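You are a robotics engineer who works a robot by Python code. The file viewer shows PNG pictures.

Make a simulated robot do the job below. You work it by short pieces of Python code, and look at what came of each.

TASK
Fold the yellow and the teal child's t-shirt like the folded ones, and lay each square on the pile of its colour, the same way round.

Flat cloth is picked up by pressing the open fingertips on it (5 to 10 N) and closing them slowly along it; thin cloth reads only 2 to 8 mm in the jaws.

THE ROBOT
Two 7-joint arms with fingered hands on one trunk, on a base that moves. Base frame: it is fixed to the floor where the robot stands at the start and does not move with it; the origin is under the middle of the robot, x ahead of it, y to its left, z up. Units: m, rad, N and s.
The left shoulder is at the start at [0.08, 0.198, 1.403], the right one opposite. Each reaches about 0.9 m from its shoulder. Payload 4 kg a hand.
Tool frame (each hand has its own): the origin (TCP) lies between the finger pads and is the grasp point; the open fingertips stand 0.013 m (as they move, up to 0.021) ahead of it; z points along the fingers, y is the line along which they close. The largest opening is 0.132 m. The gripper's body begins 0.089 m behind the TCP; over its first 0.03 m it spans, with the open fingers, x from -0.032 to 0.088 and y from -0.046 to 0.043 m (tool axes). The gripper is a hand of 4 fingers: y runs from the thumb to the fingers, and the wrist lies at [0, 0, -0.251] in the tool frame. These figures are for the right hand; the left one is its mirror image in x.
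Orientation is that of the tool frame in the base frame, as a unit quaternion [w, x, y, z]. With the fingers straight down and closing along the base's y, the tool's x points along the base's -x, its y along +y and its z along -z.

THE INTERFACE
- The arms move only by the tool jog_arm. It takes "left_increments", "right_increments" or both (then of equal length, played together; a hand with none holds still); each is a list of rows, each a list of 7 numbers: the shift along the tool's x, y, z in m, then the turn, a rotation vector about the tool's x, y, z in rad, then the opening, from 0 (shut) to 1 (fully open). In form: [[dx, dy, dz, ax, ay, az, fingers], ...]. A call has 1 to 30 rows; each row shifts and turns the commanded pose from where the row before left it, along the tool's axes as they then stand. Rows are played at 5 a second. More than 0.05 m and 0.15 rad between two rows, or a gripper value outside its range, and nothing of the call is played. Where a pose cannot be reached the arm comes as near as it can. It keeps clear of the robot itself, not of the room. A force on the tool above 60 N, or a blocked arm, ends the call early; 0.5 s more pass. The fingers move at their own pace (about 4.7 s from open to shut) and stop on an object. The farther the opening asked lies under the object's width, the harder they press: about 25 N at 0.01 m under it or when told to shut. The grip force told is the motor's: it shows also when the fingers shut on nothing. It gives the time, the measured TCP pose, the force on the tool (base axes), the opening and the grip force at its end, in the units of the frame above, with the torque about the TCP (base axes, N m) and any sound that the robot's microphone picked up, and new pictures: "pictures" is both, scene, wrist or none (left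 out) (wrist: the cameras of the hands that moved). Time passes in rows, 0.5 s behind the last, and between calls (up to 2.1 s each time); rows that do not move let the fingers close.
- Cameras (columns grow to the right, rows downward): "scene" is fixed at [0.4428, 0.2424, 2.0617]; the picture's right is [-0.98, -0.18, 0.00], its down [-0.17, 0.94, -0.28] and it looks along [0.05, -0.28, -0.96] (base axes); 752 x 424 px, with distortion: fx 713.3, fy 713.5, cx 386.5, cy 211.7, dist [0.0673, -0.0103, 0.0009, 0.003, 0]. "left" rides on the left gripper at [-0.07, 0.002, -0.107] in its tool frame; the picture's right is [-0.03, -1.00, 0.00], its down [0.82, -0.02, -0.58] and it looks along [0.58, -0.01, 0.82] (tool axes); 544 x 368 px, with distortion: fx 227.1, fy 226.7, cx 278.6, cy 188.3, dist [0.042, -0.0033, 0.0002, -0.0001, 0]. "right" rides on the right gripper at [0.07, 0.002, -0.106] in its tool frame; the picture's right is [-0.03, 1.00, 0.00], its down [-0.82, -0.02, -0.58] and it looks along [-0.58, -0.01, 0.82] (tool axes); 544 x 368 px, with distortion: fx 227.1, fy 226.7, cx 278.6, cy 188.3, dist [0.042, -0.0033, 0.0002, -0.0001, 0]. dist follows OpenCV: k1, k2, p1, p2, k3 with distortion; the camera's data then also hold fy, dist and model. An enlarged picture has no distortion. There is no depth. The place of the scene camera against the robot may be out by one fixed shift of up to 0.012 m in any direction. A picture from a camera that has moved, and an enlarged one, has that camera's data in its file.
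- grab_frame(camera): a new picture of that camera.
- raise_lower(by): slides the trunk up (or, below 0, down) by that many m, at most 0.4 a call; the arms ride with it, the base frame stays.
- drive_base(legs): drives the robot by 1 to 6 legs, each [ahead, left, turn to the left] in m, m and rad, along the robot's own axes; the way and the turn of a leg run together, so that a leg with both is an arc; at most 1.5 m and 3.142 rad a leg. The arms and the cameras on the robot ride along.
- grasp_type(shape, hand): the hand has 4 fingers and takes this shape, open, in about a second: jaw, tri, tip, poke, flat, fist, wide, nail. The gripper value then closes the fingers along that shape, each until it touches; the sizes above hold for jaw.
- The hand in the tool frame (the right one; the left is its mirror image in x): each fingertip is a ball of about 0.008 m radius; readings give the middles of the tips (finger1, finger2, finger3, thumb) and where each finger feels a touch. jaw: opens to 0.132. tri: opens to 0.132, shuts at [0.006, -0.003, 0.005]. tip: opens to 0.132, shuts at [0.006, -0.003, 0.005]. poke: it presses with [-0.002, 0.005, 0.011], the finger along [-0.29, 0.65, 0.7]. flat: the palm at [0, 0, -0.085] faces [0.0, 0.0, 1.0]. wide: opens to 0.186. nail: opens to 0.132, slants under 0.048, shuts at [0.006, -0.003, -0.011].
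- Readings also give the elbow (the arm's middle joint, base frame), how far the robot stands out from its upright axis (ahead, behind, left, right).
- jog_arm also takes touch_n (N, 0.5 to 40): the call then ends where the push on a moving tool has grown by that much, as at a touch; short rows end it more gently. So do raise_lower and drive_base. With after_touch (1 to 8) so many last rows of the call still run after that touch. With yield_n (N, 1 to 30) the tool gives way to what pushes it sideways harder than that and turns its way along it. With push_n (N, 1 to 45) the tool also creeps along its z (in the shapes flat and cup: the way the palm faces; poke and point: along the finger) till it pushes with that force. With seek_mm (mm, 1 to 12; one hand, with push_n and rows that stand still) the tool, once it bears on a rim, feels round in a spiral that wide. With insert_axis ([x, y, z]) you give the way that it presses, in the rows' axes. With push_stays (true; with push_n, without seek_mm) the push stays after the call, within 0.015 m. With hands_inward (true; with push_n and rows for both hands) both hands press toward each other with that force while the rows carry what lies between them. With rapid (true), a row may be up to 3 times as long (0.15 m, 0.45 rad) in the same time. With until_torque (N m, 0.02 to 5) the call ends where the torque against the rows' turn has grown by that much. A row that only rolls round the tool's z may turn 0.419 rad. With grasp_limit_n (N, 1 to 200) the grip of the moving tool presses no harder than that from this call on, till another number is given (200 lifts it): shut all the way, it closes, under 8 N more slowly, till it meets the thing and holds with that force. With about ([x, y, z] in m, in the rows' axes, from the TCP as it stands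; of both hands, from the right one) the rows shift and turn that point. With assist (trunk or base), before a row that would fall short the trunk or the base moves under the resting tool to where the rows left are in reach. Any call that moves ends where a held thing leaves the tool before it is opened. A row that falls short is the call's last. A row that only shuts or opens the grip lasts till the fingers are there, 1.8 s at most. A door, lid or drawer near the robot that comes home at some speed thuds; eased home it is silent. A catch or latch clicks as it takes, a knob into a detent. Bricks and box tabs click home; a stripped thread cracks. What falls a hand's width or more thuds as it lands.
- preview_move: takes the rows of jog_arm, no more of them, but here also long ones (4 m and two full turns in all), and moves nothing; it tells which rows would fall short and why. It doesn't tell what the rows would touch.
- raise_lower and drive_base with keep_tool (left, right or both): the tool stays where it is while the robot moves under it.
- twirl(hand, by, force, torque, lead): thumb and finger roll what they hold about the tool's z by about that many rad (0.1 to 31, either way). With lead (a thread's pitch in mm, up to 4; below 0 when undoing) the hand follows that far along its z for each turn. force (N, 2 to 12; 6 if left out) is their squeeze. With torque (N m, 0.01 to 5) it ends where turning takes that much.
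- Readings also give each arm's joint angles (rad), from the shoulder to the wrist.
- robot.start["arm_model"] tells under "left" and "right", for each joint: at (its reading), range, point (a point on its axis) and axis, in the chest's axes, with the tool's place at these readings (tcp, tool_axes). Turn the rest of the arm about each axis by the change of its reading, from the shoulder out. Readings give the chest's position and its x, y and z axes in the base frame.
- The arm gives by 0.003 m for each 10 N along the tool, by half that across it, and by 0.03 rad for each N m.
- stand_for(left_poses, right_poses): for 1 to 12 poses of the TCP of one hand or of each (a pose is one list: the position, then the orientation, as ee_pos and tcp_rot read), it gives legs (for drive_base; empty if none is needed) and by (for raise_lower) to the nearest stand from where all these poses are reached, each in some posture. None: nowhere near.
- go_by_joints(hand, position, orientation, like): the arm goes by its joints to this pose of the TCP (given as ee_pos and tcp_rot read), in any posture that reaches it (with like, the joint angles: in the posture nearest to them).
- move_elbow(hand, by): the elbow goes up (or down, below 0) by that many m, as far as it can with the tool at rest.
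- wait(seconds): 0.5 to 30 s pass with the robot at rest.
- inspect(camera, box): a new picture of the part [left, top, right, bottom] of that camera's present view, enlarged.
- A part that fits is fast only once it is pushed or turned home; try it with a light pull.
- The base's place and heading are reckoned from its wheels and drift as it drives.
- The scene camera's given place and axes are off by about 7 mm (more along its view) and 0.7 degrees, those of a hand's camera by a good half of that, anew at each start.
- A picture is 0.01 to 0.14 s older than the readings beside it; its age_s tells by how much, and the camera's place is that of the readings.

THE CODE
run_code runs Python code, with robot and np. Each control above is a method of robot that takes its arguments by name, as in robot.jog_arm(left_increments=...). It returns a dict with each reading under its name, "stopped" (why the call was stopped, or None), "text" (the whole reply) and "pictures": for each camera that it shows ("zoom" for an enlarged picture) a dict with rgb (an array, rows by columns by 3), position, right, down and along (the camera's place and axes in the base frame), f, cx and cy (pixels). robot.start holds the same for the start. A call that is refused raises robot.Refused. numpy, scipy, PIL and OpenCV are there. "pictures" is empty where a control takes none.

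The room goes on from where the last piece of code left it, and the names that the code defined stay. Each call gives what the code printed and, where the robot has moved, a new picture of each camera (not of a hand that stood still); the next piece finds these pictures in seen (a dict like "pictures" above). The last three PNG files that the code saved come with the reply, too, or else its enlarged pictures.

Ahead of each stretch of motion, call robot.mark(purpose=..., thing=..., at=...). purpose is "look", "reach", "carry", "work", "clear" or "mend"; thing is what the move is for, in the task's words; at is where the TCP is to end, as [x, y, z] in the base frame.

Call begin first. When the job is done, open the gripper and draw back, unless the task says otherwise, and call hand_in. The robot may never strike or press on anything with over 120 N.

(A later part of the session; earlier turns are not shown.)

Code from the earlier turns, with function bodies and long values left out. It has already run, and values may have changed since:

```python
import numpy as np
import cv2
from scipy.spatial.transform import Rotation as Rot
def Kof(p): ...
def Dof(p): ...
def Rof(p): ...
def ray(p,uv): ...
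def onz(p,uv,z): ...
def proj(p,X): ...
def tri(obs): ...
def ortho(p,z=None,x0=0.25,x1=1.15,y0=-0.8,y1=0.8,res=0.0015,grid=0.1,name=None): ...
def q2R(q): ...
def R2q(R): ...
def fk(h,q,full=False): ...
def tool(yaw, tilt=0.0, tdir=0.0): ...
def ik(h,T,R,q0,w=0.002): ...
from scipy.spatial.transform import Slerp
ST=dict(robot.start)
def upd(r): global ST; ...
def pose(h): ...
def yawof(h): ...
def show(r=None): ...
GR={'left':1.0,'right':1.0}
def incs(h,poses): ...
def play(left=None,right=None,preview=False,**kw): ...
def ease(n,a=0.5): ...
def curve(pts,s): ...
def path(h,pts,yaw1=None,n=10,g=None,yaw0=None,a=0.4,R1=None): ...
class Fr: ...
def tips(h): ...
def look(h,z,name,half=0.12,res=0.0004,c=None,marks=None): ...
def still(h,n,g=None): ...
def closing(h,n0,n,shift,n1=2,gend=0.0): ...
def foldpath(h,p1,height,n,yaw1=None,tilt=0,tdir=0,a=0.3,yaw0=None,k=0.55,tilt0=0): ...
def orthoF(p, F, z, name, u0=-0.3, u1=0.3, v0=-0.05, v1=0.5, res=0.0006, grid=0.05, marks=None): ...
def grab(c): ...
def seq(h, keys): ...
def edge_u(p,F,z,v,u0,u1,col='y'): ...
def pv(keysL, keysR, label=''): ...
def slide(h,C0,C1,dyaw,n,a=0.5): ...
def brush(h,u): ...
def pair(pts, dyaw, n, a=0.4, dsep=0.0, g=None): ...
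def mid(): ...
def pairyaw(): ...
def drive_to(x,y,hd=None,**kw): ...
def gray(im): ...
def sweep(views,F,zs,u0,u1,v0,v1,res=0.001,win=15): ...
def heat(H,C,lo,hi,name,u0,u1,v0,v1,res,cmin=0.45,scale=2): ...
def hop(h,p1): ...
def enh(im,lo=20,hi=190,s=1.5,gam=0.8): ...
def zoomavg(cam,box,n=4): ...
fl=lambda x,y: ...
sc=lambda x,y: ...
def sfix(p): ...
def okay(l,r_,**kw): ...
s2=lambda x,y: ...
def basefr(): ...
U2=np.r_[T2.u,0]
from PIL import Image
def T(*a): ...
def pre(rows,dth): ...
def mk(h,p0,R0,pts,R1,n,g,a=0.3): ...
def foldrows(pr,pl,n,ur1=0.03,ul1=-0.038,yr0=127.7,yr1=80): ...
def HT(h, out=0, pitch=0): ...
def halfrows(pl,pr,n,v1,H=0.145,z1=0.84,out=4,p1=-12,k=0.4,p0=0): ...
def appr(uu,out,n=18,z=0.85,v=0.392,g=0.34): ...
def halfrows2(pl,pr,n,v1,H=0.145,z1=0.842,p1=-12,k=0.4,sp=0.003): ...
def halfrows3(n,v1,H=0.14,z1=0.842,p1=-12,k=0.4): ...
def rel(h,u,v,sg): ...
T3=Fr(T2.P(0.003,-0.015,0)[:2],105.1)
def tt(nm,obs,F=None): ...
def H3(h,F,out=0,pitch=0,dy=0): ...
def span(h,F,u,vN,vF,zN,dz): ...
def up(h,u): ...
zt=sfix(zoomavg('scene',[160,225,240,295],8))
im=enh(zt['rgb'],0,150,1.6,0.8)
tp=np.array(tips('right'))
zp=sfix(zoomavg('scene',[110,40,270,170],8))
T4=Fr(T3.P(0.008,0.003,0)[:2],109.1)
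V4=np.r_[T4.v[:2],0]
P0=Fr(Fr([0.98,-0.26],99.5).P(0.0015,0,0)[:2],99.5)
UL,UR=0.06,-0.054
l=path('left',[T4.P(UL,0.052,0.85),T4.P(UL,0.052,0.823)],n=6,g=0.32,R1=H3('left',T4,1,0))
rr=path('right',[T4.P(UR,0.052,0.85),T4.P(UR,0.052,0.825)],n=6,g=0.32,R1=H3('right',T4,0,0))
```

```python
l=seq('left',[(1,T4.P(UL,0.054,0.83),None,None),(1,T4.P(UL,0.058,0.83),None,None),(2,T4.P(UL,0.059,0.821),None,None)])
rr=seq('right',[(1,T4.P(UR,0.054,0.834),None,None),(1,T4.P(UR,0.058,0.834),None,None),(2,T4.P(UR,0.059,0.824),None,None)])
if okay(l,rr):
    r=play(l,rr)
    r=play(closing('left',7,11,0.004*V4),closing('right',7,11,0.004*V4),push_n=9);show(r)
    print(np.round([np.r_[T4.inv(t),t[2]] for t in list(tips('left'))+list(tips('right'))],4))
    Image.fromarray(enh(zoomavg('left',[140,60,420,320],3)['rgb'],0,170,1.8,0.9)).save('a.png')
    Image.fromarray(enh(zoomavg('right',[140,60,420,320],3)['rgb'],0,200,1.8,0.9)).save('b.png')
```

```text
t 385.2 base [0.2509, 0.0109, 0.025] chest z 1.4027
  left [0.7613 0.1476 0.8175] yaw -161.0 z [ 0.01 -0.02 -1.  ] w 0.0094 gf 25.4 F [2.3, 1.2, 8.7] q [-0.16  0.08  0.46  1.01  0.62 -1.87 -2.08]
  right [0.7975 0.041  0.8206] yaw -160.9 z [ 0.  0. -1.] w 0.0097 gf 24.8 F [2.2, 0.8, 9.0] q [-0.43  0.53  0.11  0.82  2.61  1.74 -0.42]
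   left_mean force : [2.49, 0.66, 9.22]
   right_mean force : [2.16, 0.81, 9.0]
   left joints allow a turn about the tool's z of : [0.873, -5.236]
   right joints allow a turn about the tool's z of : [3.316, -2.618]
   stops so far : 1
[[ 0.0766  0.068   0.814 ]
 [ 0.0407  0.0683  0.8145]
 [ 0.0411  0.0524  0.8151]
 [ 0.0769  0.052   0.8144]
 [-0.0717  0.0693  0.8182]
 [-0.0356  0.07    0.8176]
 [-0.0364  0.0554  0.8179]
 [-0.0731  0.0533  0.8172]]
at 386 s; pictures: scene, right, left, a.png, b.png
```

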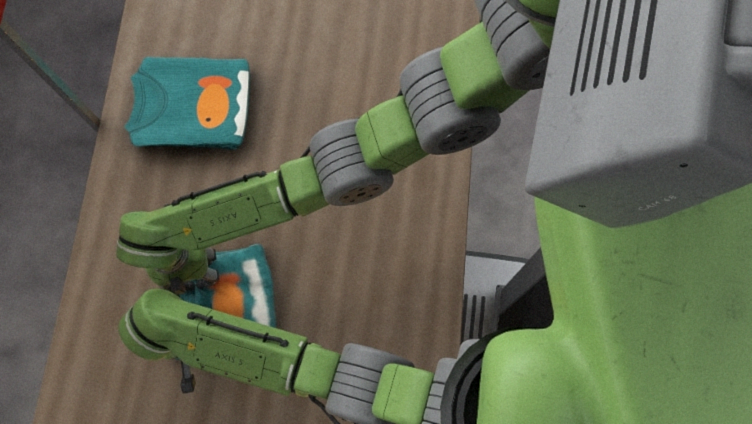

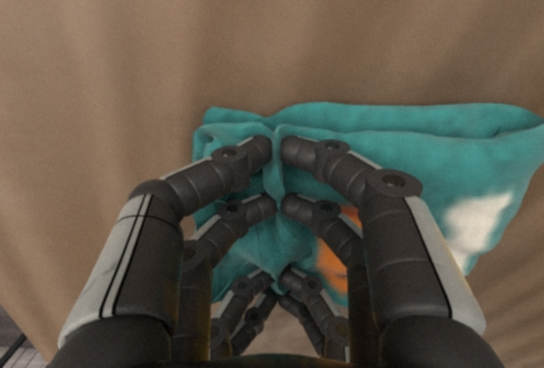

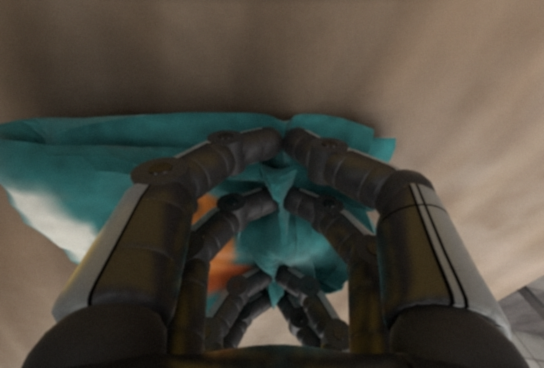

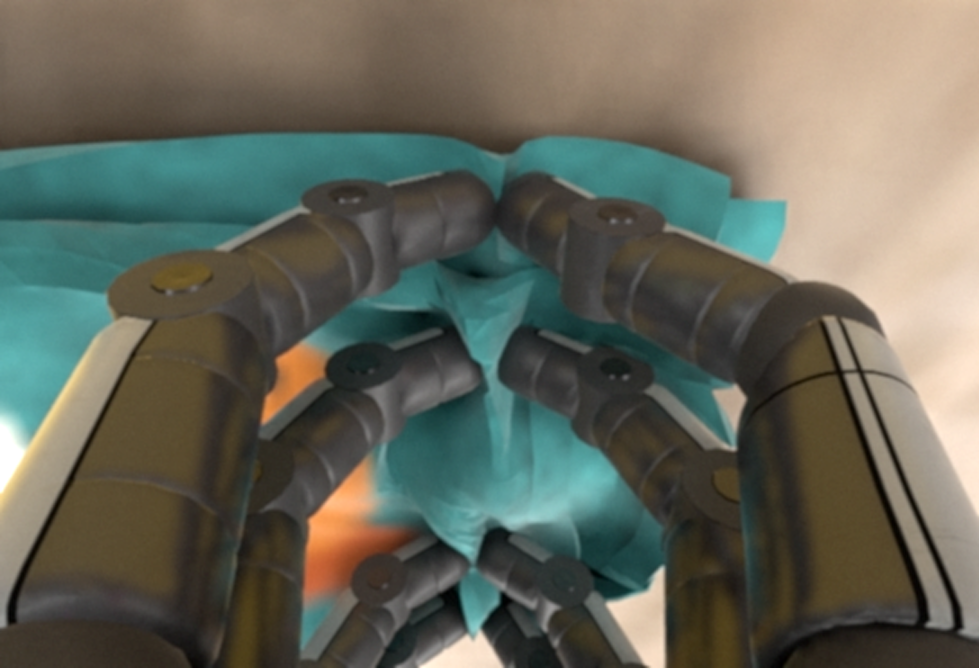

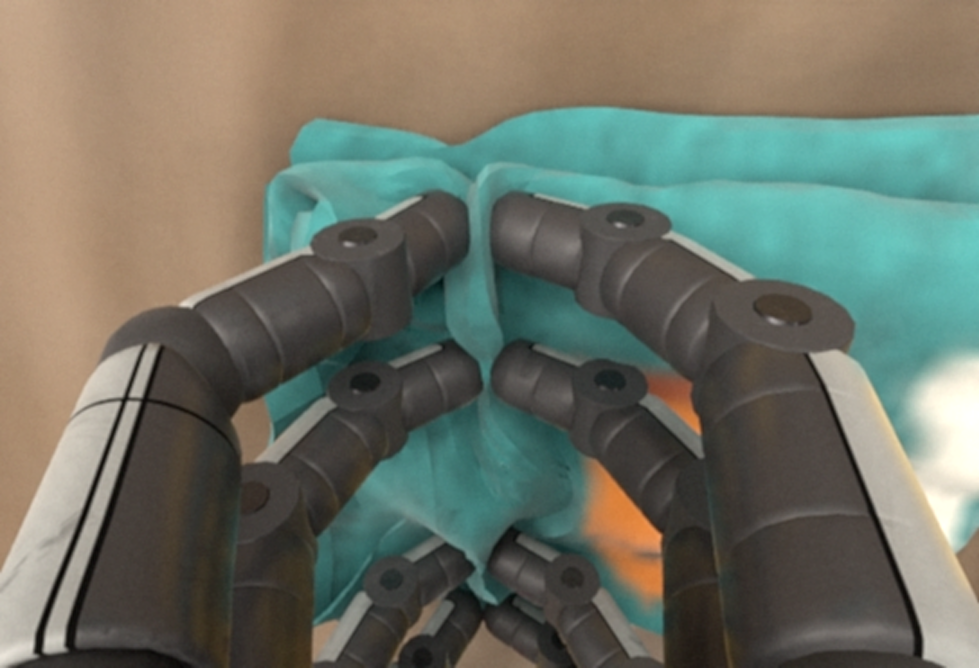

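```python
robot.mark(purpose='mend',thing="grip the folded teal t-shirt anew at its open end",at=[float(x) for x in T4.P(UR,0.012,0.82)])
def opening(h,n,g1,shift):
    p,R=pose(h);g0=GR[h]
    return [(p+np.array(shift)*i/n,R,g0+(g1-g0)*i/n) for i in range(1,n+1)]
l=opening('left',12,0.48,-0.012*V4);rr=opening('right',12,0.48,-0.012*V4)
if okay(l,rr):
    r=play(l,rr,push_n=4);show(r)
    print(np.round([np.r_[T4.inv(t),t[2]] for t in list(tips('left'))+list(tips('right'))],4))
    l=path('left',[T4.P(UL,0.05,0.85),T4.P(UL+0.015,0.066,0.925)],n=7,R1=H3('left',T4,0,-7))
    rr=path('right',[T4.P(UR,0.05,0.85),T4.P(UR+0.015,0.066,0.925)],n=7,R1=H3('right',T4,0,-7))
    if okay(l,rr):
        r=play(l,rr);show(r)
        orthoF(grab('left'),T4,0.815,'l.png',-0.12,0.14,-0.06,0.24,res=0.0004,grid=0.02)
        orthoF(grab('right'),T4,0.815,'r.png',-0.14,0.12,-0.06,0.24,res=0.0004,grid=0.02)
print(ST['stands out'],ST['trunk travel left (down, up)'])
```

```text
t 388.5 base [0.2509, 0.0109, 0.025] chest z 1.4027
  left [0.7711 0.1517 0.8205] yaw -161.0 z [ 0.   -0.02 -1.  ] w 0.0663 gf 6.6 F [0.0, 1.9, 5.9] q [-0.14  0.12  0.45  0.98  0.62 -1.87 -2.09]
  right [0.8076 0.0446 0.8232] yaw -161.0 z [-0.  0. -1.] w 0.0612 gf 0.0 F [2.1, -0.5, 4.7] q [-0.43  0.59  0.08  0.76  2.62  1.72 -0.41]
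   left joints allow a turn about the tool's z of : [0.873, -5.236]
   right joints allow a turn about the tool's z of : [3.316, -2.618]
   stops so far : 1
[[ 0.0771  0.0904  0.8149]
 [ 0.041   0.0949  0.8157]
 [ 0.0411  0.0061  0.8161]
 [ 0.0772  0.012   0.8145]
 [-0.0721  0.0896  0.8187]
 [-0.0354  0.0904  0.8186]
 [-0.0358  0.0122  0.8173]
 [-0.0717  0.0129  0.8178]]
STOPPED: stopped in row 3 (left hand): the held thing left the tool; the commanded pose is now the measured one
t 389.6 base [0.2509, 0.0109, 0.025] chest z 1.4026
  left [0.7706 0.1541 0.8603] yaw -161.0 z [-0.04 -0.02 -1.  ] w 0.0624 gf 0.0 F [0.4, 0.7, 0.2] q [-0.14  0.1   0.56  0.98  0.74 -2.08 -1.99]
  right [0.8078 0.0451 0.8609] yaw -160.9 z [-0.04 -0.01 -1.  ] w 0.0538 gf 0.0 F [0.3, -1.0, -0.1] q [-0.43  0.58  0.16  0.79  2.53  1.92 -0.5 ]
   left joints allow a turn about the tool's z of : [1.047, -5.236]
   right joints allow a turn about the tool's z of : [3.491, -2.443]
   stops so far : 1
   stopped in row 3 (left hand) : the held thing left the tool; the commanded pose is now the measured one
[0.64, 0.28, 0.28, 0.29] [-0.812, 0.028]
at 390 s; pictures: scene, right, left, l.png, r.png
```

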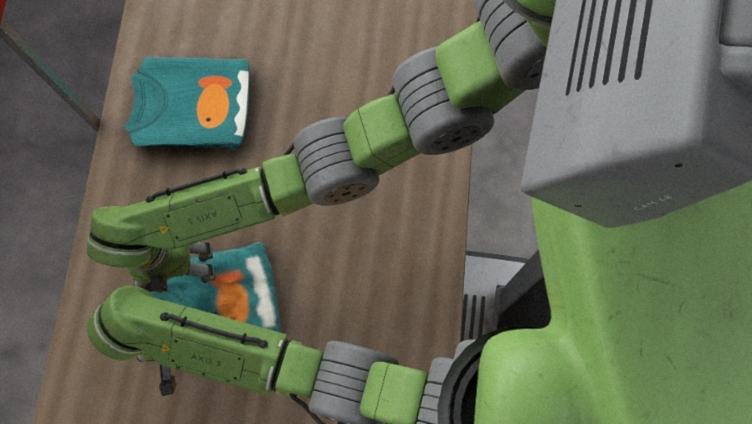

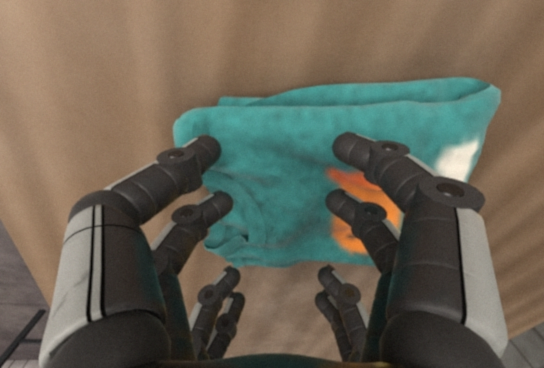

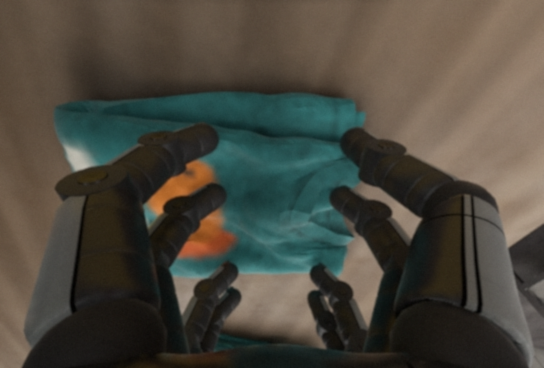

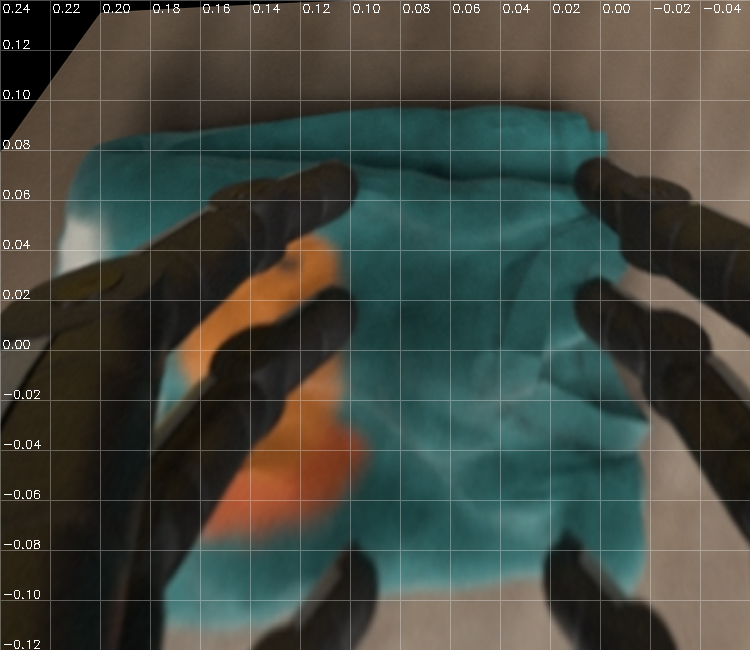

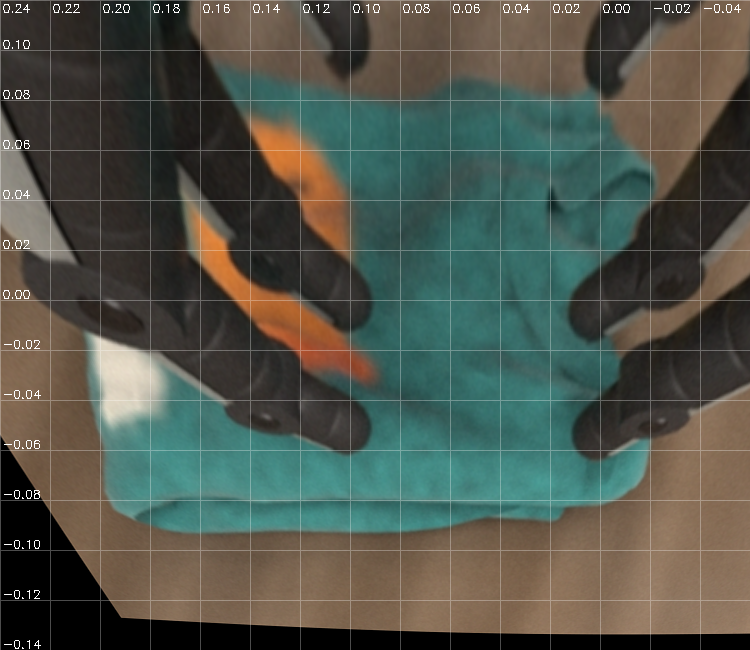

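```python
def side(h,F,ui,uo,v,zi,dz,pitch=0,cap=20):
    sg=1 if h=='left' else -1
    s=np.hypot(uo-ui,dz);th=min(cap,np.degrees(np.arcsin(dz/s)));dz=s*np.sin(np.radians(th));du=s*np.cos(np.radians(th))
    R=tool(F.yaw if h=='right' else F.yaw-180,th,F.yaw if h=='right' else F.yaw-180)
    R=Rot.from_rotvec(-np.r_[F.u[:2],0]*np.radians(pitch)).as_matrix()@R
    return (F.P(sg*(ui+du/2),v,zi-dz/2)-0.005*R[:,2],R,max(0,(s/2-0.008)/0.066))
def turnpath(h,pts,R1,y0,y1,n,g,a=0.3,lead=2):
    p,R=pose(h);P=curve([p]+[np.array(x,float) for x in pts],ease(n,a))
    E0=Rot.from_matrix(R@tool(y0).T).as_rotvec();E1=Rot.from_matrix(R1@tool(y1).T).as_rotvec();w=np.clip(np.arange(1,n+1)/(n-lead),0,1)
    return [(P[i],Rot.from_rotvec(E0+(E1-E0)*w[i]).as_matrix()@tool(y0+(y1-y0)*w[i]),g) for i in range(n)]
VG=0.062
Ls=side('left',T4,0.05,0.107,VG,0.817,0.006);Rs_=side('right',T4,0.059,0.104,VG,0.8195,0.0085)
print(Ls[2],Rs_[2],Ls[1][:,2],Rs_[1][:,2])
l=turnpath('left',[T4.P(0.078,0.056,0.875),T4.P(0.084,VG,0.868),Ls[0]+[0,0,0.028]],Ls[1],yawof('left'),-70.9,14,Ls[2],lead=1)
rr=turnpath('right',[T4.P(-0.076,0.056,0.875),T4.P(-0.086,VG,0.868),Rs_[0]+[0,0,0.028]],Rs_[1],yawof('right')%360,109.1,14,Rs_[2],lead=1)
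cl=[side('left',T4,0.05,u,VG,0.817,0.006,cap=14) for u in np.linspace(0.107,0.066,5)]
cr=[side('right',T4,0.059,u,VG,0.8195,0.0085,cap=17) for u in np.linspace(0.104,0.075,5)]
if okay(l+cl,rr+cr):
    r=play(l,rr);show(r)
    M=list(tips('left'))+list(tips('right'))
    orthoF(grab('left'),T4,0.812,'l.png',-0.02,0.14,-0.04,0.16,res=0.00025,grid=0.02,marks=M)
    orthoF(grab('right'),T4,0.812,'r.png',-0.14,0.02,-0.04,0.16,res=0.00025,grid=0.02,marks=M)
    zs=sfix(zoomavg('scene',[135,220,305,370],6));zs['position']=zs['position']-0.0125*U2;orthoF(zs,T4,0.822,'s.png',-0.13,0.15,-0.06,0.24,res=0.0004,grid=0.02)
```

```text
0.3129918145729424 0.2257253193951634 [ 0.0343 -0.0989 -0.9945] [-0.0607  0.1754 -0.9826]
NOT OK: right hand would fall short: row 18 (row 18: joint 5 at its end (1 is at the shoulder); short by 0.004 m and 0.017 rad; another posture of the arm reaches the last pose; with assist the robot looks for a place from which the rows are in reach)
at 390 s; pictures: scene
```

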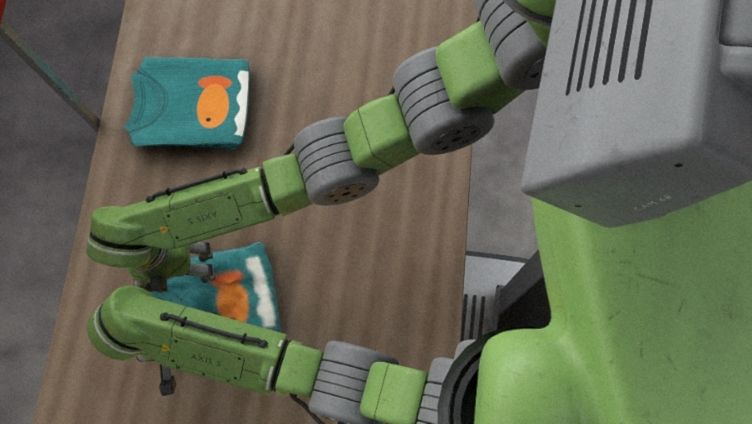

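```python
for cap in(14,13,12,11):
    cr=[side('right',T4,0.059,u,VG,0.8195,0.0085,cap=cap) for u in np.linspace(0.104,0.075,5)]
    cr+=[(cr[-1][0]-[0,0,0.005],cr[-1][1],0)]
    if okay(l+cl+[cl[-1]],rr+cr):break
else: cap=None
print(cap)
if cap:
    r=play(l,rr);show(r)
    M=list(tips('left'))+list(tips('right'))
    orthoF(grab('left'),T4,0.812,'l.png',-0.02,0.14,-0.04,0.16,res=0.00025,grid=0.02,marks=M)
    orthoF(grab('right'),T4,0.812,'r.png',-0.14,0.02,-0.04,0.16,res=0.00025,grid=0.02,marks=M)
    zs=sfix(zoomavg('scene',[135,220,305,370],6));zs['position']=zs['position']-0.0125*U2;orthoF(zs,T4,0.822,'s.png',-0.13,0.15,-0.06,0.24,res=0.0004,grid=0.02)
```

```text
14
t 393.3 base [0.2509, 0.0109, 0.025] chest z 1.4027
  left [0.7542 0.1664 0.8473] yaw -70.9 z [ 0.03 -0.1  -0.99] w 0.0406 gf 0.1 F [0.9, 1.7, 1.3] q [-0.07 -0.12  0.76  0.96  0.71 -1.9  -0.58]
  right [0.8074 0.0137 0.8483] yaw 109.2 z [-0.06  0.17 -0.98] w 0.0293 gf 0.1 F [-0.6, -0.6, 0.6] q [-0.28  0.49  0.11  0.96  2.72  1.9   0.93]
   left joints allow a turn about the tool's z of : [2.443, -3.665]
   right joints allow a turn about the tool's z of : [1.92, -3.84]
   stops so far : 1
at 393 s; pictures: scene, right, left, l.png, r.png, s.png
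```

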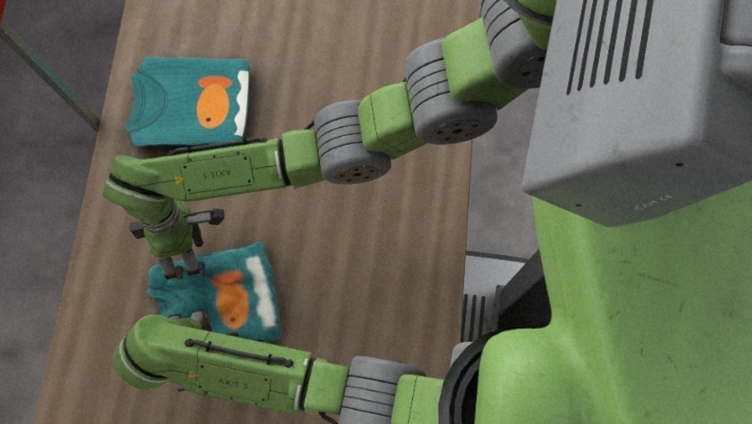

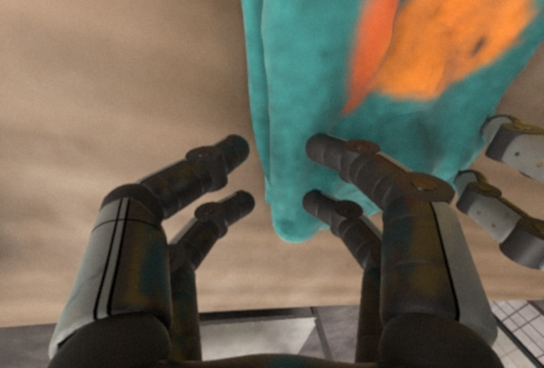

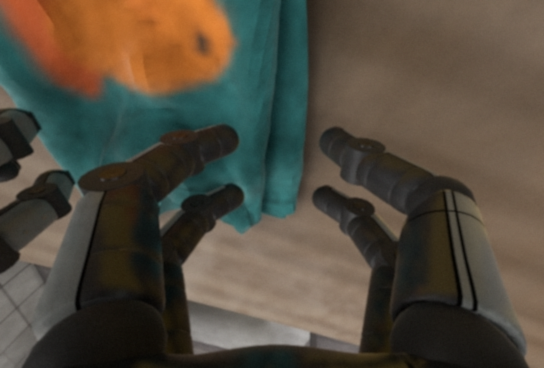

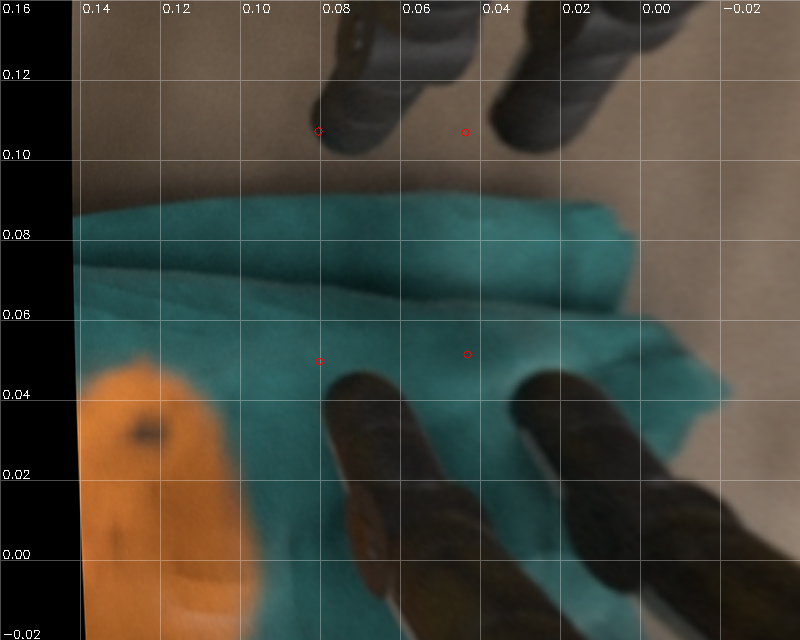

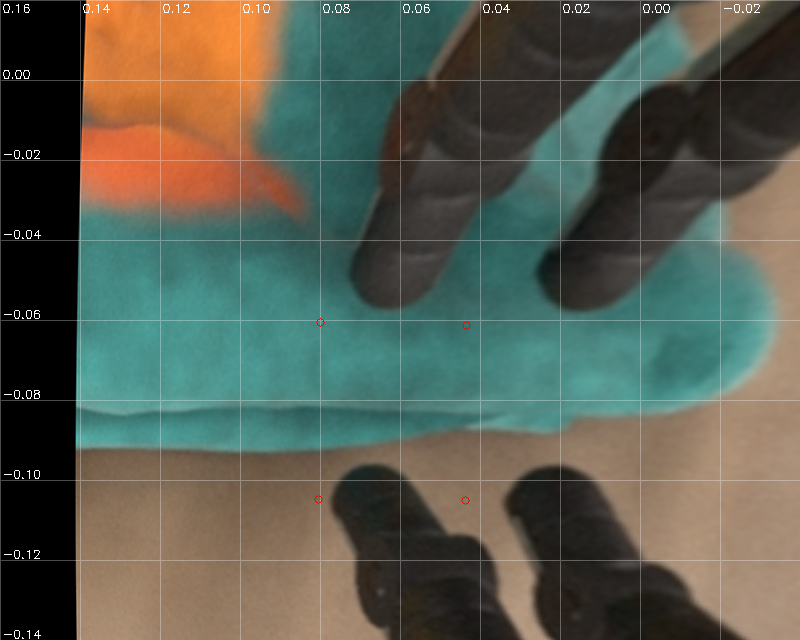

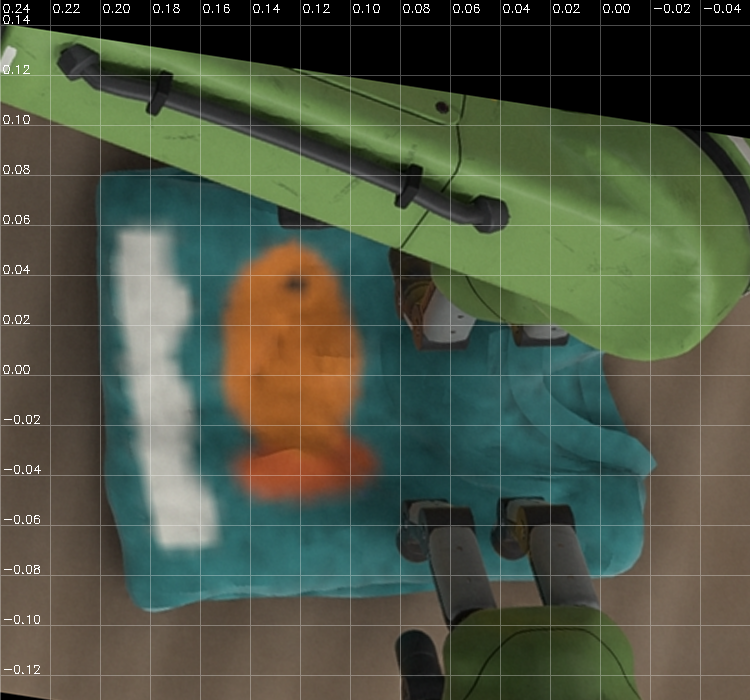

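```python
robot.mark(purpose='reach',thing="folded teal t-shirt's side edges",at=[float(x) for x in Rs_[0]])
l=path('left',[Ls[0]],n=4,R1=Ls[1]);rr=path('right',[Rs_[0]],n=4,R1=Rs_[1])
if okay(l,rr):
    r=play(l,rr);show(r)
    print(np.round([np.r_[T4.inv(t),t[2]] for t in list(tips('left'))+list(tips('right'))],4))
    cl=[side('left',T4,0.05,u,VG,0.817,0.006,cap=14) for u in np.linspace(0.107,0.0648,12)[1:]]
    cr=[side('right',T4,0.059,u,VG,0.8195,0.0085,cap=13.5) for u in np.linspace(0.104,0.0725,12)[1:]]
    cl=[Ls]*4+cl+[(cl[-1][0],cl[-1][1],0)]*2;cr=[Rs_]*4+cr+[(cr[-1][0],cr[-1][1],0)]*2
    if okay(cl,cr):
        r=play(cl,cr,push_n=7);show(r)
        print(np.round([np.r_[T4.inv(t),t[2]] for t in list(tips('left'))+list(tips('right'))],4))
        Image.fromarray(enh(zoomavg('left',[140,20,420,280],3)['rgb'],0,170,1.8,0.9)).save('a.png')
        Image.fromarray(enh(zoomavg('right',[140,20,420,280],3)['rgb'],0,200,1.8,0.9)).save('b.png')
        Image.fromarray(enh(zoomavg('scene',[135,220,305,370],4)['rgb'],0,150,1.5,0.9)).save('c.png')
```

```text
t 394.5 base [0.2509, 0.0109, 0.025] chest z 1.4028
  left [0.7542 0.1672 0.8199] yaw -71.0 z [ 0.04 -0.1  -0.99] w 0.0406 gf 0.1 F [0.5, 1.0, 2.0] q [-0.07 -0.07  0.69  0.92  0.66 -1.8  -0.64]
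  right [0.8074 0.0141 0.8215] yaw 109.2 z [-0.06  0.17 -0.98] w 0.0293 gf 0.0 F [1.0, -0.4, 0.9] q [-0.28  0.54  0.05  0.87  2.78  1.77  0.98]
   left joints allow a turn about the tool's z of : [2.443, -3.665]
   right joints allow a turn about the tool's z of : [1.92, -4.014]
   stops so far : 1
[[ 0.0504  0.08    0.8176]
 [ 0.0521  0.043   0.8181]
 [ 0.1075  0.0433  0.8121]
 [ 0.1079  0.08    0.8107]
 [-0.0592  0.0793  0.821 ]
 [-0.0609  0.0433  0.8208]
 [-0.1047  0.0434  0.8124]
 [-0.1045  0.0801  0.8124]]
t 398.2 base [0.2509, 0.0109, 0.025] chest z 1.4027
  left [0.7613 0.1475 0.8172] yaw -70.6 z [ 0.07 -0.22 -0.97] w 0.0117 gf 24.9 F [-0.8, 2.1, 5.1] q [-0.04 -0.07  0.66  0.92  0.75 -1.72 -0.71]
  right [0.8034 0.029  0.8169] yaw 109.3 z [-0.08  0.22 -0.97] w 0.0105 gf 25.1 F [0.7, -3.0, 5.6] q [-0.29  0.57  0.02  0.84  2.86  1.72  0.99]
   left_mean force : [-0.94, 2.05, 5.56]
   right_mean force : [0.91, -2.92, 5.56]
   left joints allow a turn about the tool's z of : [2.269, -3.84]
   right joints allow a turn about the tool's z of : [1.92, -4.014]
   stops so far : 1
[[ 0.0502  0.0795  0.8169]
 [ 0.0503  0.0435  0.8172]
 [ 0.0657  0.0434  0.8136]
 [ 0.0655  0.0791  0.8128]
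 [-0.0597  0.0785  0.8168]
 [-0.058   0.0427  0.8167]
 [-0.0746  0.0426  0.8127]
 [-0.0749  0.0787  0.8113]]
at 398 s; pictures: scene, right, left, a.png, b.png, c.png
```

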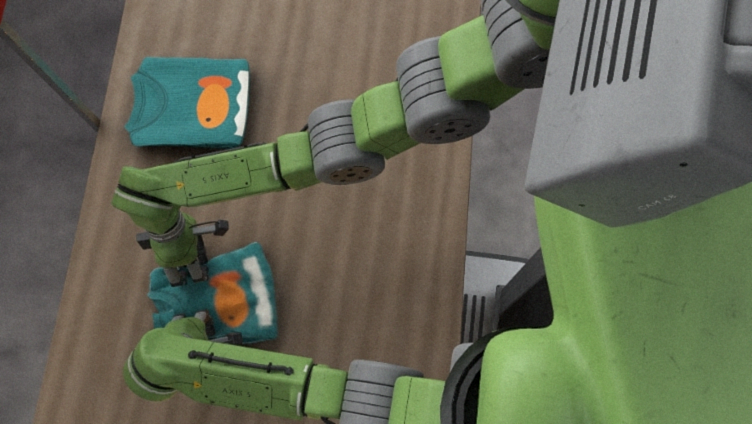

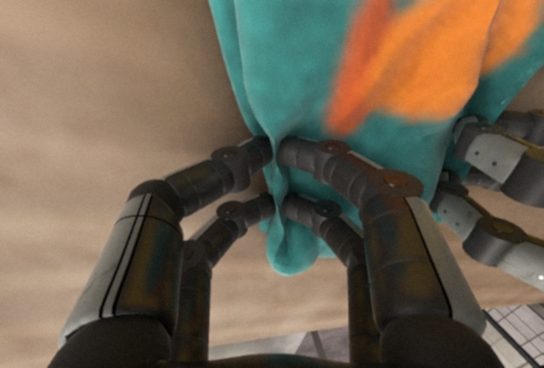

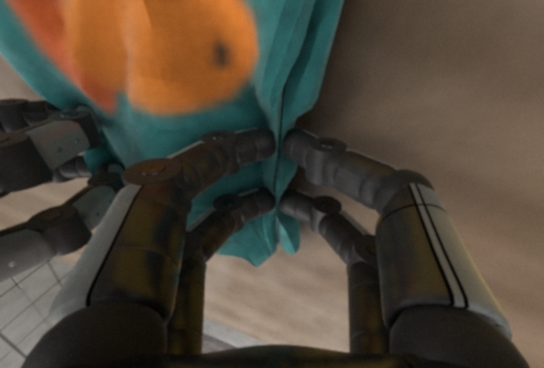

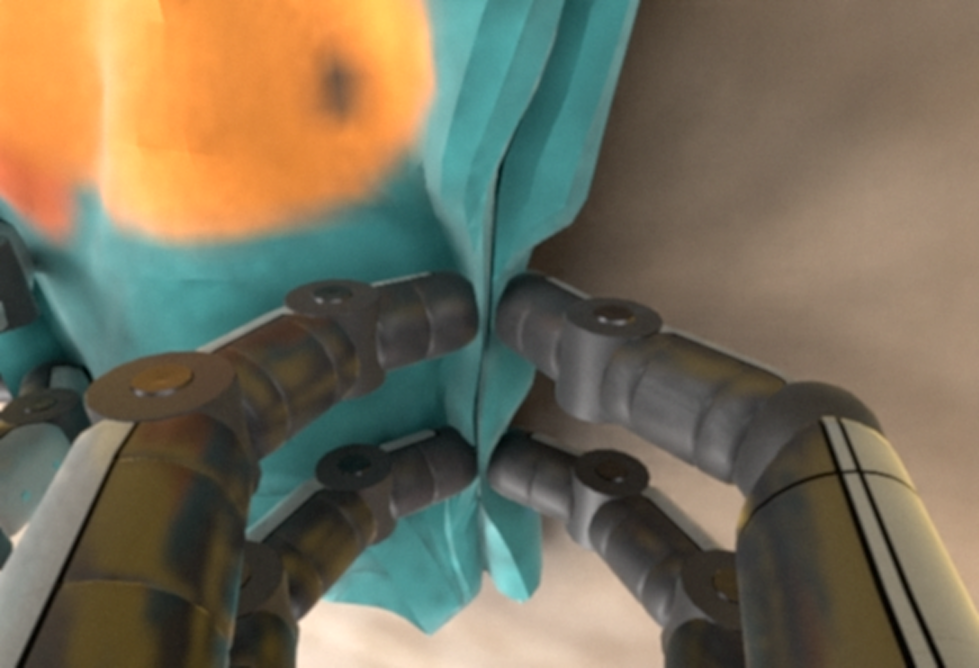

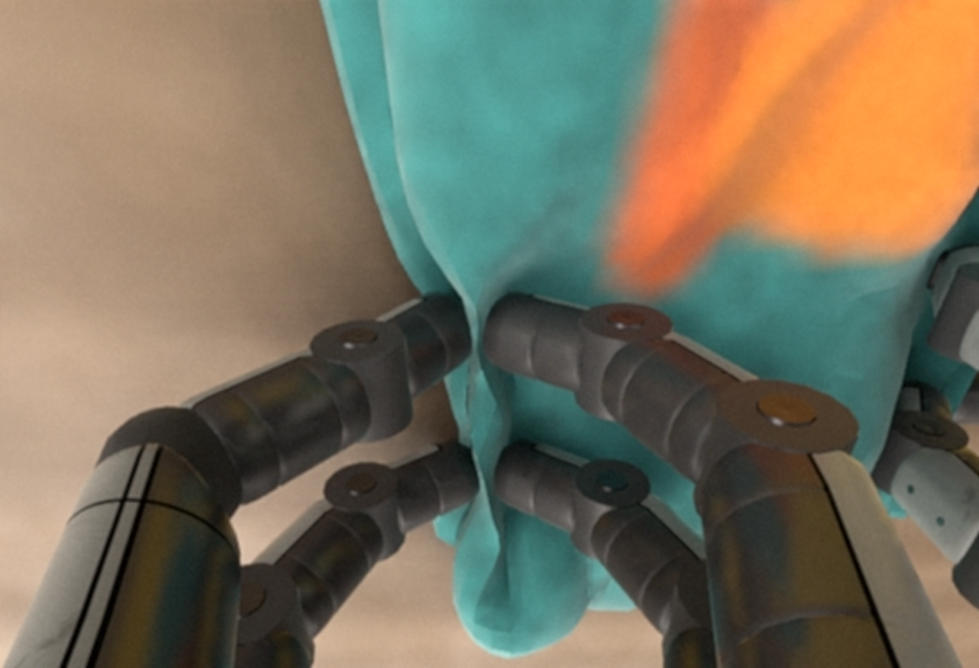

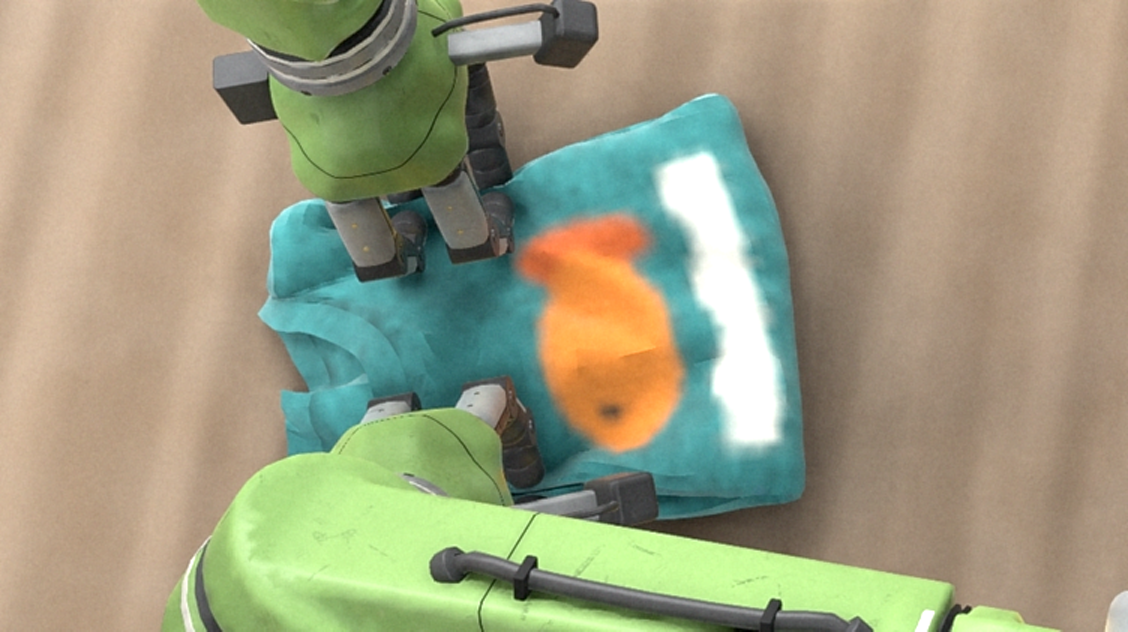

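```python
robot.mark(purpose='carry',thing="folded teal t-shirt to the teal pile",at=[float(x) for x in P0.P(-0.067,0.062,0.865)])
l=path('left',[pose('left')[0]+[0,0,0.036]],n=5,R1=pose('left')[1]);rr=path('right',[pose('right')[0]+[0,0,0.036]],n=5,R1=pose('right')[1])
if okay(l,rr):
    r=play(l,rr);show(r)
    Image.fromarray(enh(zoomavg('left',[140,20,420,280],3)['rgb'],0,170,1.8,0.9)).save('a.png')
    Image.fromarray(enh(zoomavg('right',[140,20,420,280],3)['rgb'],0,200,1.8,0.9)).save('b.png')
    Image.fromarray(enh(zoomavg('scene',[135,220,305,370],4)['rgb'],0,150,1.5,0.9)).save('c.png')
```

```text
t 399.8 base [0.2509, 0.0109, 0.025] chest z 1.4027
  left [0.7606 0.1472 0.8504] yaw -70.6 z [ 0.07 -0.23 -0.97] w 0.0117 gf 25.1 F [-0.9, 1.4, 0.9] q [-0.04 -0.13  0.76  0.96  0.81 -1.84 -0.64]
  right [0.8015 0.0296 0.8499] yaw 109.1 z [-0.08  0.22 -0.97] w 0.0105 gf 24.8 F [0.8, -1.5, 0.7] q [-0.29  0.49  0.11  0.95  2.77  1.89  0.94]
   left joints allow a turn about the tool's z of : [2.443, -3.84]
   right joints allow a turn about the tool's z of : [1.92, -3.84]
   stops so far : 1
at 400 s; pictures: scene, right, left, a.png, b.png, c.png
```

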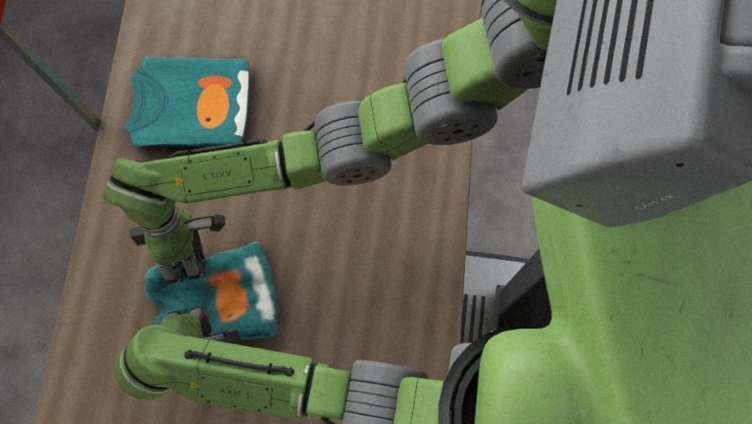

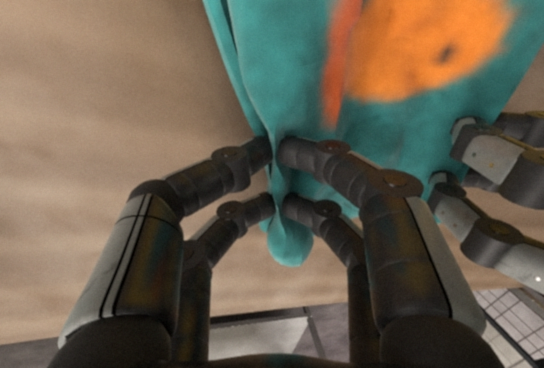

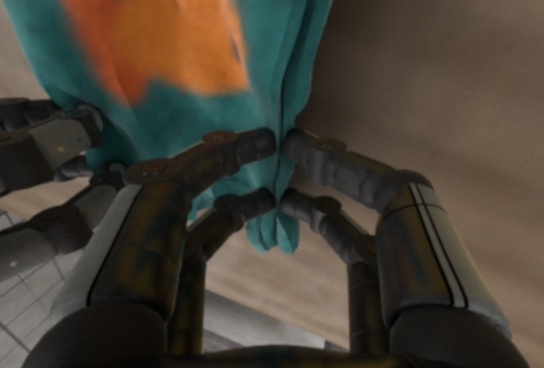

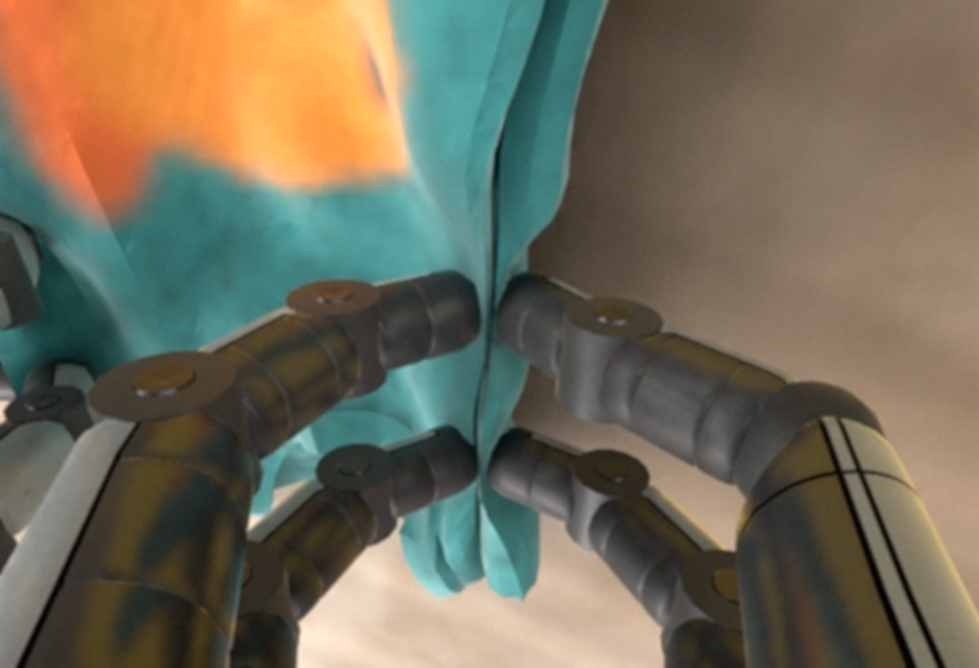

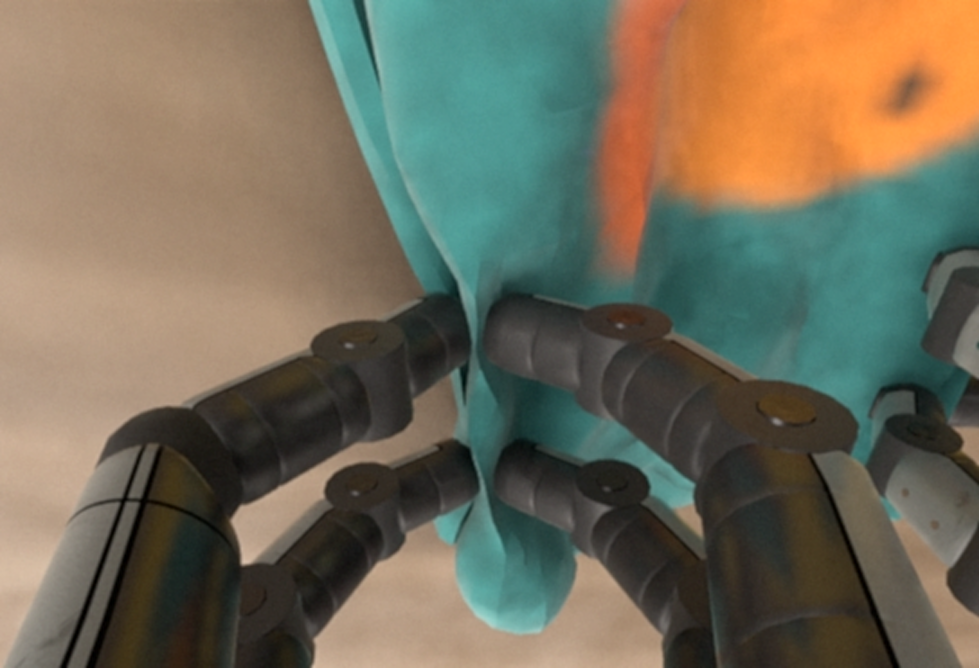

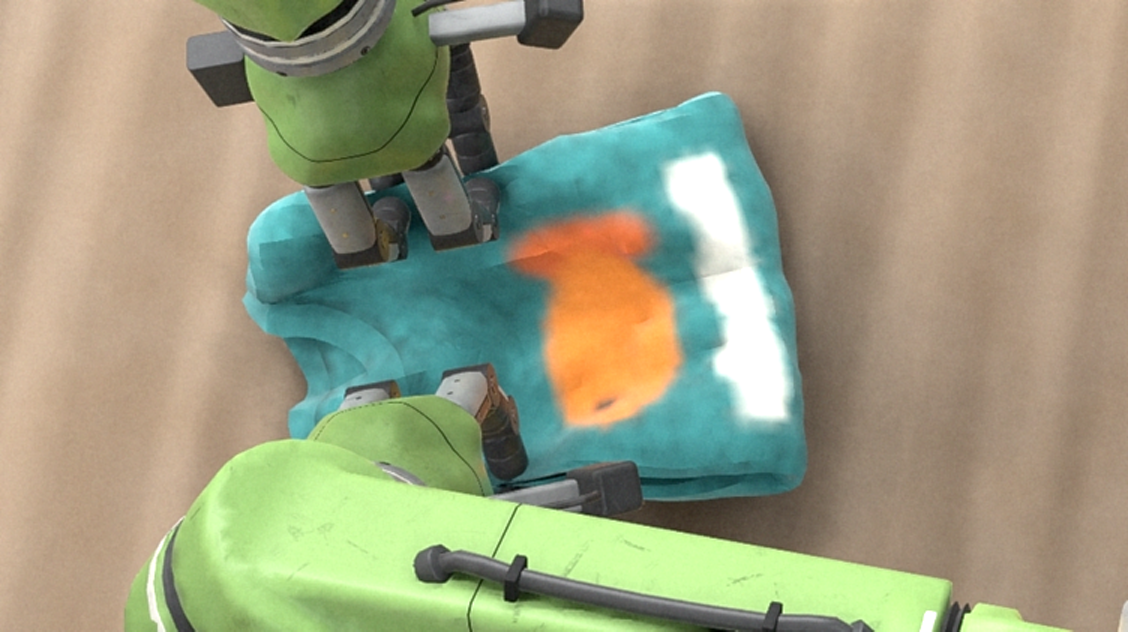

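```python
GL=pose('left');GRr=pose('right')
# grip in the packet's frame (hem middle on the table); packet axis 1.2 deg off T4
T5=Fr(T4.P(0.0,0.0,0)[:2],110.3)
def inF(F,p,R):
    Rz=Rot.from_euler('z',-F.yaw,degrees=True).as_matrix();return (np.array(F.inv(p)),Rz@R)
gl,gr=inF(T5,*GL),inF(T5,*GRr);print(gl[0],gr[0])
def at(F,du,dv,z,pitch=0):
    Rz=Rot.from_euler('z',F.yaw,degrees=True).as_matrix();Rp=Rot.from_rotvec(-np.r_[F.u[:2],0]*np.radians(pitch)).as_matrix()
    return [(F.P(g[0][0]+du,g[0][1]+dv,z),Rp@Rz@g[1],0) for g in(gl,gr)]
def preB(rows,B1,dz=0):
    B0=ST['robot x, y, heading'];Rz=Rot.from_euler('z',B0[2]-B1[2]).as_matrix()
    return [(np.r_[B0[:2],0]+Rz@(p-np.r_[B1[:2],0])+[0,0,-dz],Rz@R,g) for p,R,g in rows]
for B1,dz in(((0.32,-0.15,-0.11),0),((0.32,-0.15,-0.11),-0.06),((0.33,-0.16,-0.11),-0.06)):
    ks=[at(P0,0,0.04,0.97),at(P0,0,0.03,0.93),at(P0,0,-0.005,0.89),at(P0,0,0.0,0.858),at(P0,0.02,-0.01,0.86)]
    l=preB([k[0] for k in ks[:1]],B1)+preB([k[0] for k in ks[1:]],B1,dz);rr=preB([k[1] for k in ks[:1]],B1)+preB([k[1] for k in ks[1:]],B1,dz)
    m=at(T5,-0.02,0,0.94)
    print(B1,dz,np.round(l[0][0],3),np.round(rr[0][0],3),okay([m[0]]+l,[m[1]]+rr))
```

```text
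[0.0598 0.0611] [-0.0647  0.0635]
(0.32, -0.15, -0.11) 0 [0.805 0.019 0.97 ] [ 0.84 -0.1   0.97] True
(0.32, -0.15, -0.11) -0.06 [0.805 0.019 0.97 ] [ 0.84 -0.1   0.97] True
(0.33, -0.16, -0.11) -0.06 [0.794 0.028 0.97 ] [ 0.828 -0.092  0.97 ] True
at 400 s; pictures: scene
```

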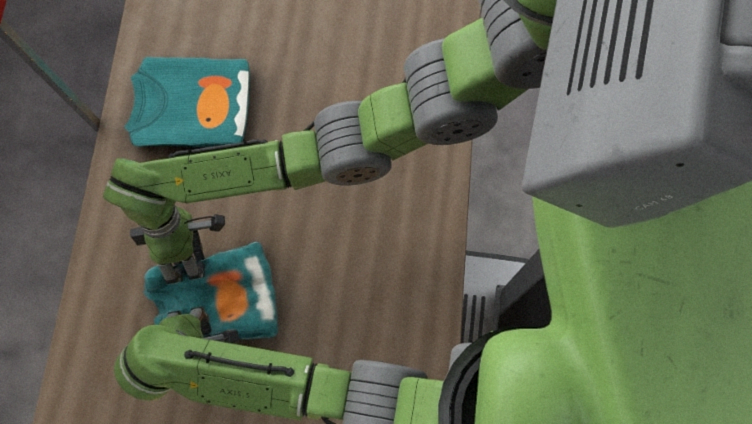

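```python
B1=(0.32,-0.15,-0.11)
tg=preB(at(P0,0,0.04,0.975),B1)
pl,pr=pose('left')[0],pose('right')[0]
l=path('left',[pl+[0,0,0.06]+0.08*(tg[0][0]-pl),pl+(tg[0][0]-pl)*[0.45,0.45,0.92],tg[0][0]],n=14,R1=tg[0][1],a=0.3)
c0=(pl+pr)/2;d0=(pl-pr)/2;d1=(tg[0][0]-tg[1][0])/2;s=ease(14,0.3)
P=curve([c0,c0+[0,0,0.06]+0.08*((tg[0][0]+tg[1][0])/2-c0),c0+((tg[0][0]+tg[1][0])/2-c0)*[0.45,0.45,0.92],(tg[0][0]+tg[1][0])/2],s)
SLp=Slerp([0,1],Rot.from_matrix([pose('left')[1],tg[0][1]]));SRp=Slerp([0,1],Rot.from_matrix([pose('right')[1],tg[1][1]]))
l=[(P[i]+d0+(d1-d0)*s[i],SLp(min(1,s[i])).as_matrix(),0) for i in range(14)];rr=[(P[i]-d0-(d1-d0)*s[i],SRp(min(1,s[i])).as_matrix(),0) for i in range(14)]
if okay(l,rr):
    r=play(l,rr);show(r)
    zs=sfix(zoomavg('scene',[100,130,300,320],4));zs['position']=zs['position']-0.0125*U2
    Image.fromarray(enh(zs['rgb'],0,150,1.5,0.9)).save('c.png')
    gl_,gr_=grab('left'),grab('right')
    Image.fromarray(enh(gl_['rgb'],0,170,1.8,0.9)).save('a.png');Image.fromarray(enh(gr_['rgb'],0,200,1.8,0.9)).save('b.png')
```

```text
t 403.8 base [0.2509, 0.0109, 0.025] chest z 1.4027
  left [0.8043 0.0193 0.9759] yaw -73.6 z [ 0.06 -0.23 -0.97] w 0.0117 gf 24.9 F [0.6, -0.1, 0.6] q [-0.3   0.06  0.97  0.79  0.92 -2.09 -0.26]
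  right [ 0.8399 -0.1008  0.9746] yaw 106.0 z [-0.07  0.23 -0.97] w 0.0105 gf 24.8 F [1.2, 0.1, 1.0] q [-0.03  0.42  0.42  1.03  2.42  2.48  0.45]
   left joints allow a turn about the tool's z of : [2.967, -3.491]
   right joints allow a turn about the tool's z of : [2.618, -3.491]
   stops so far : 1
at 404 s; pictures: scene, right, left, c.png, a.png, b.png
```

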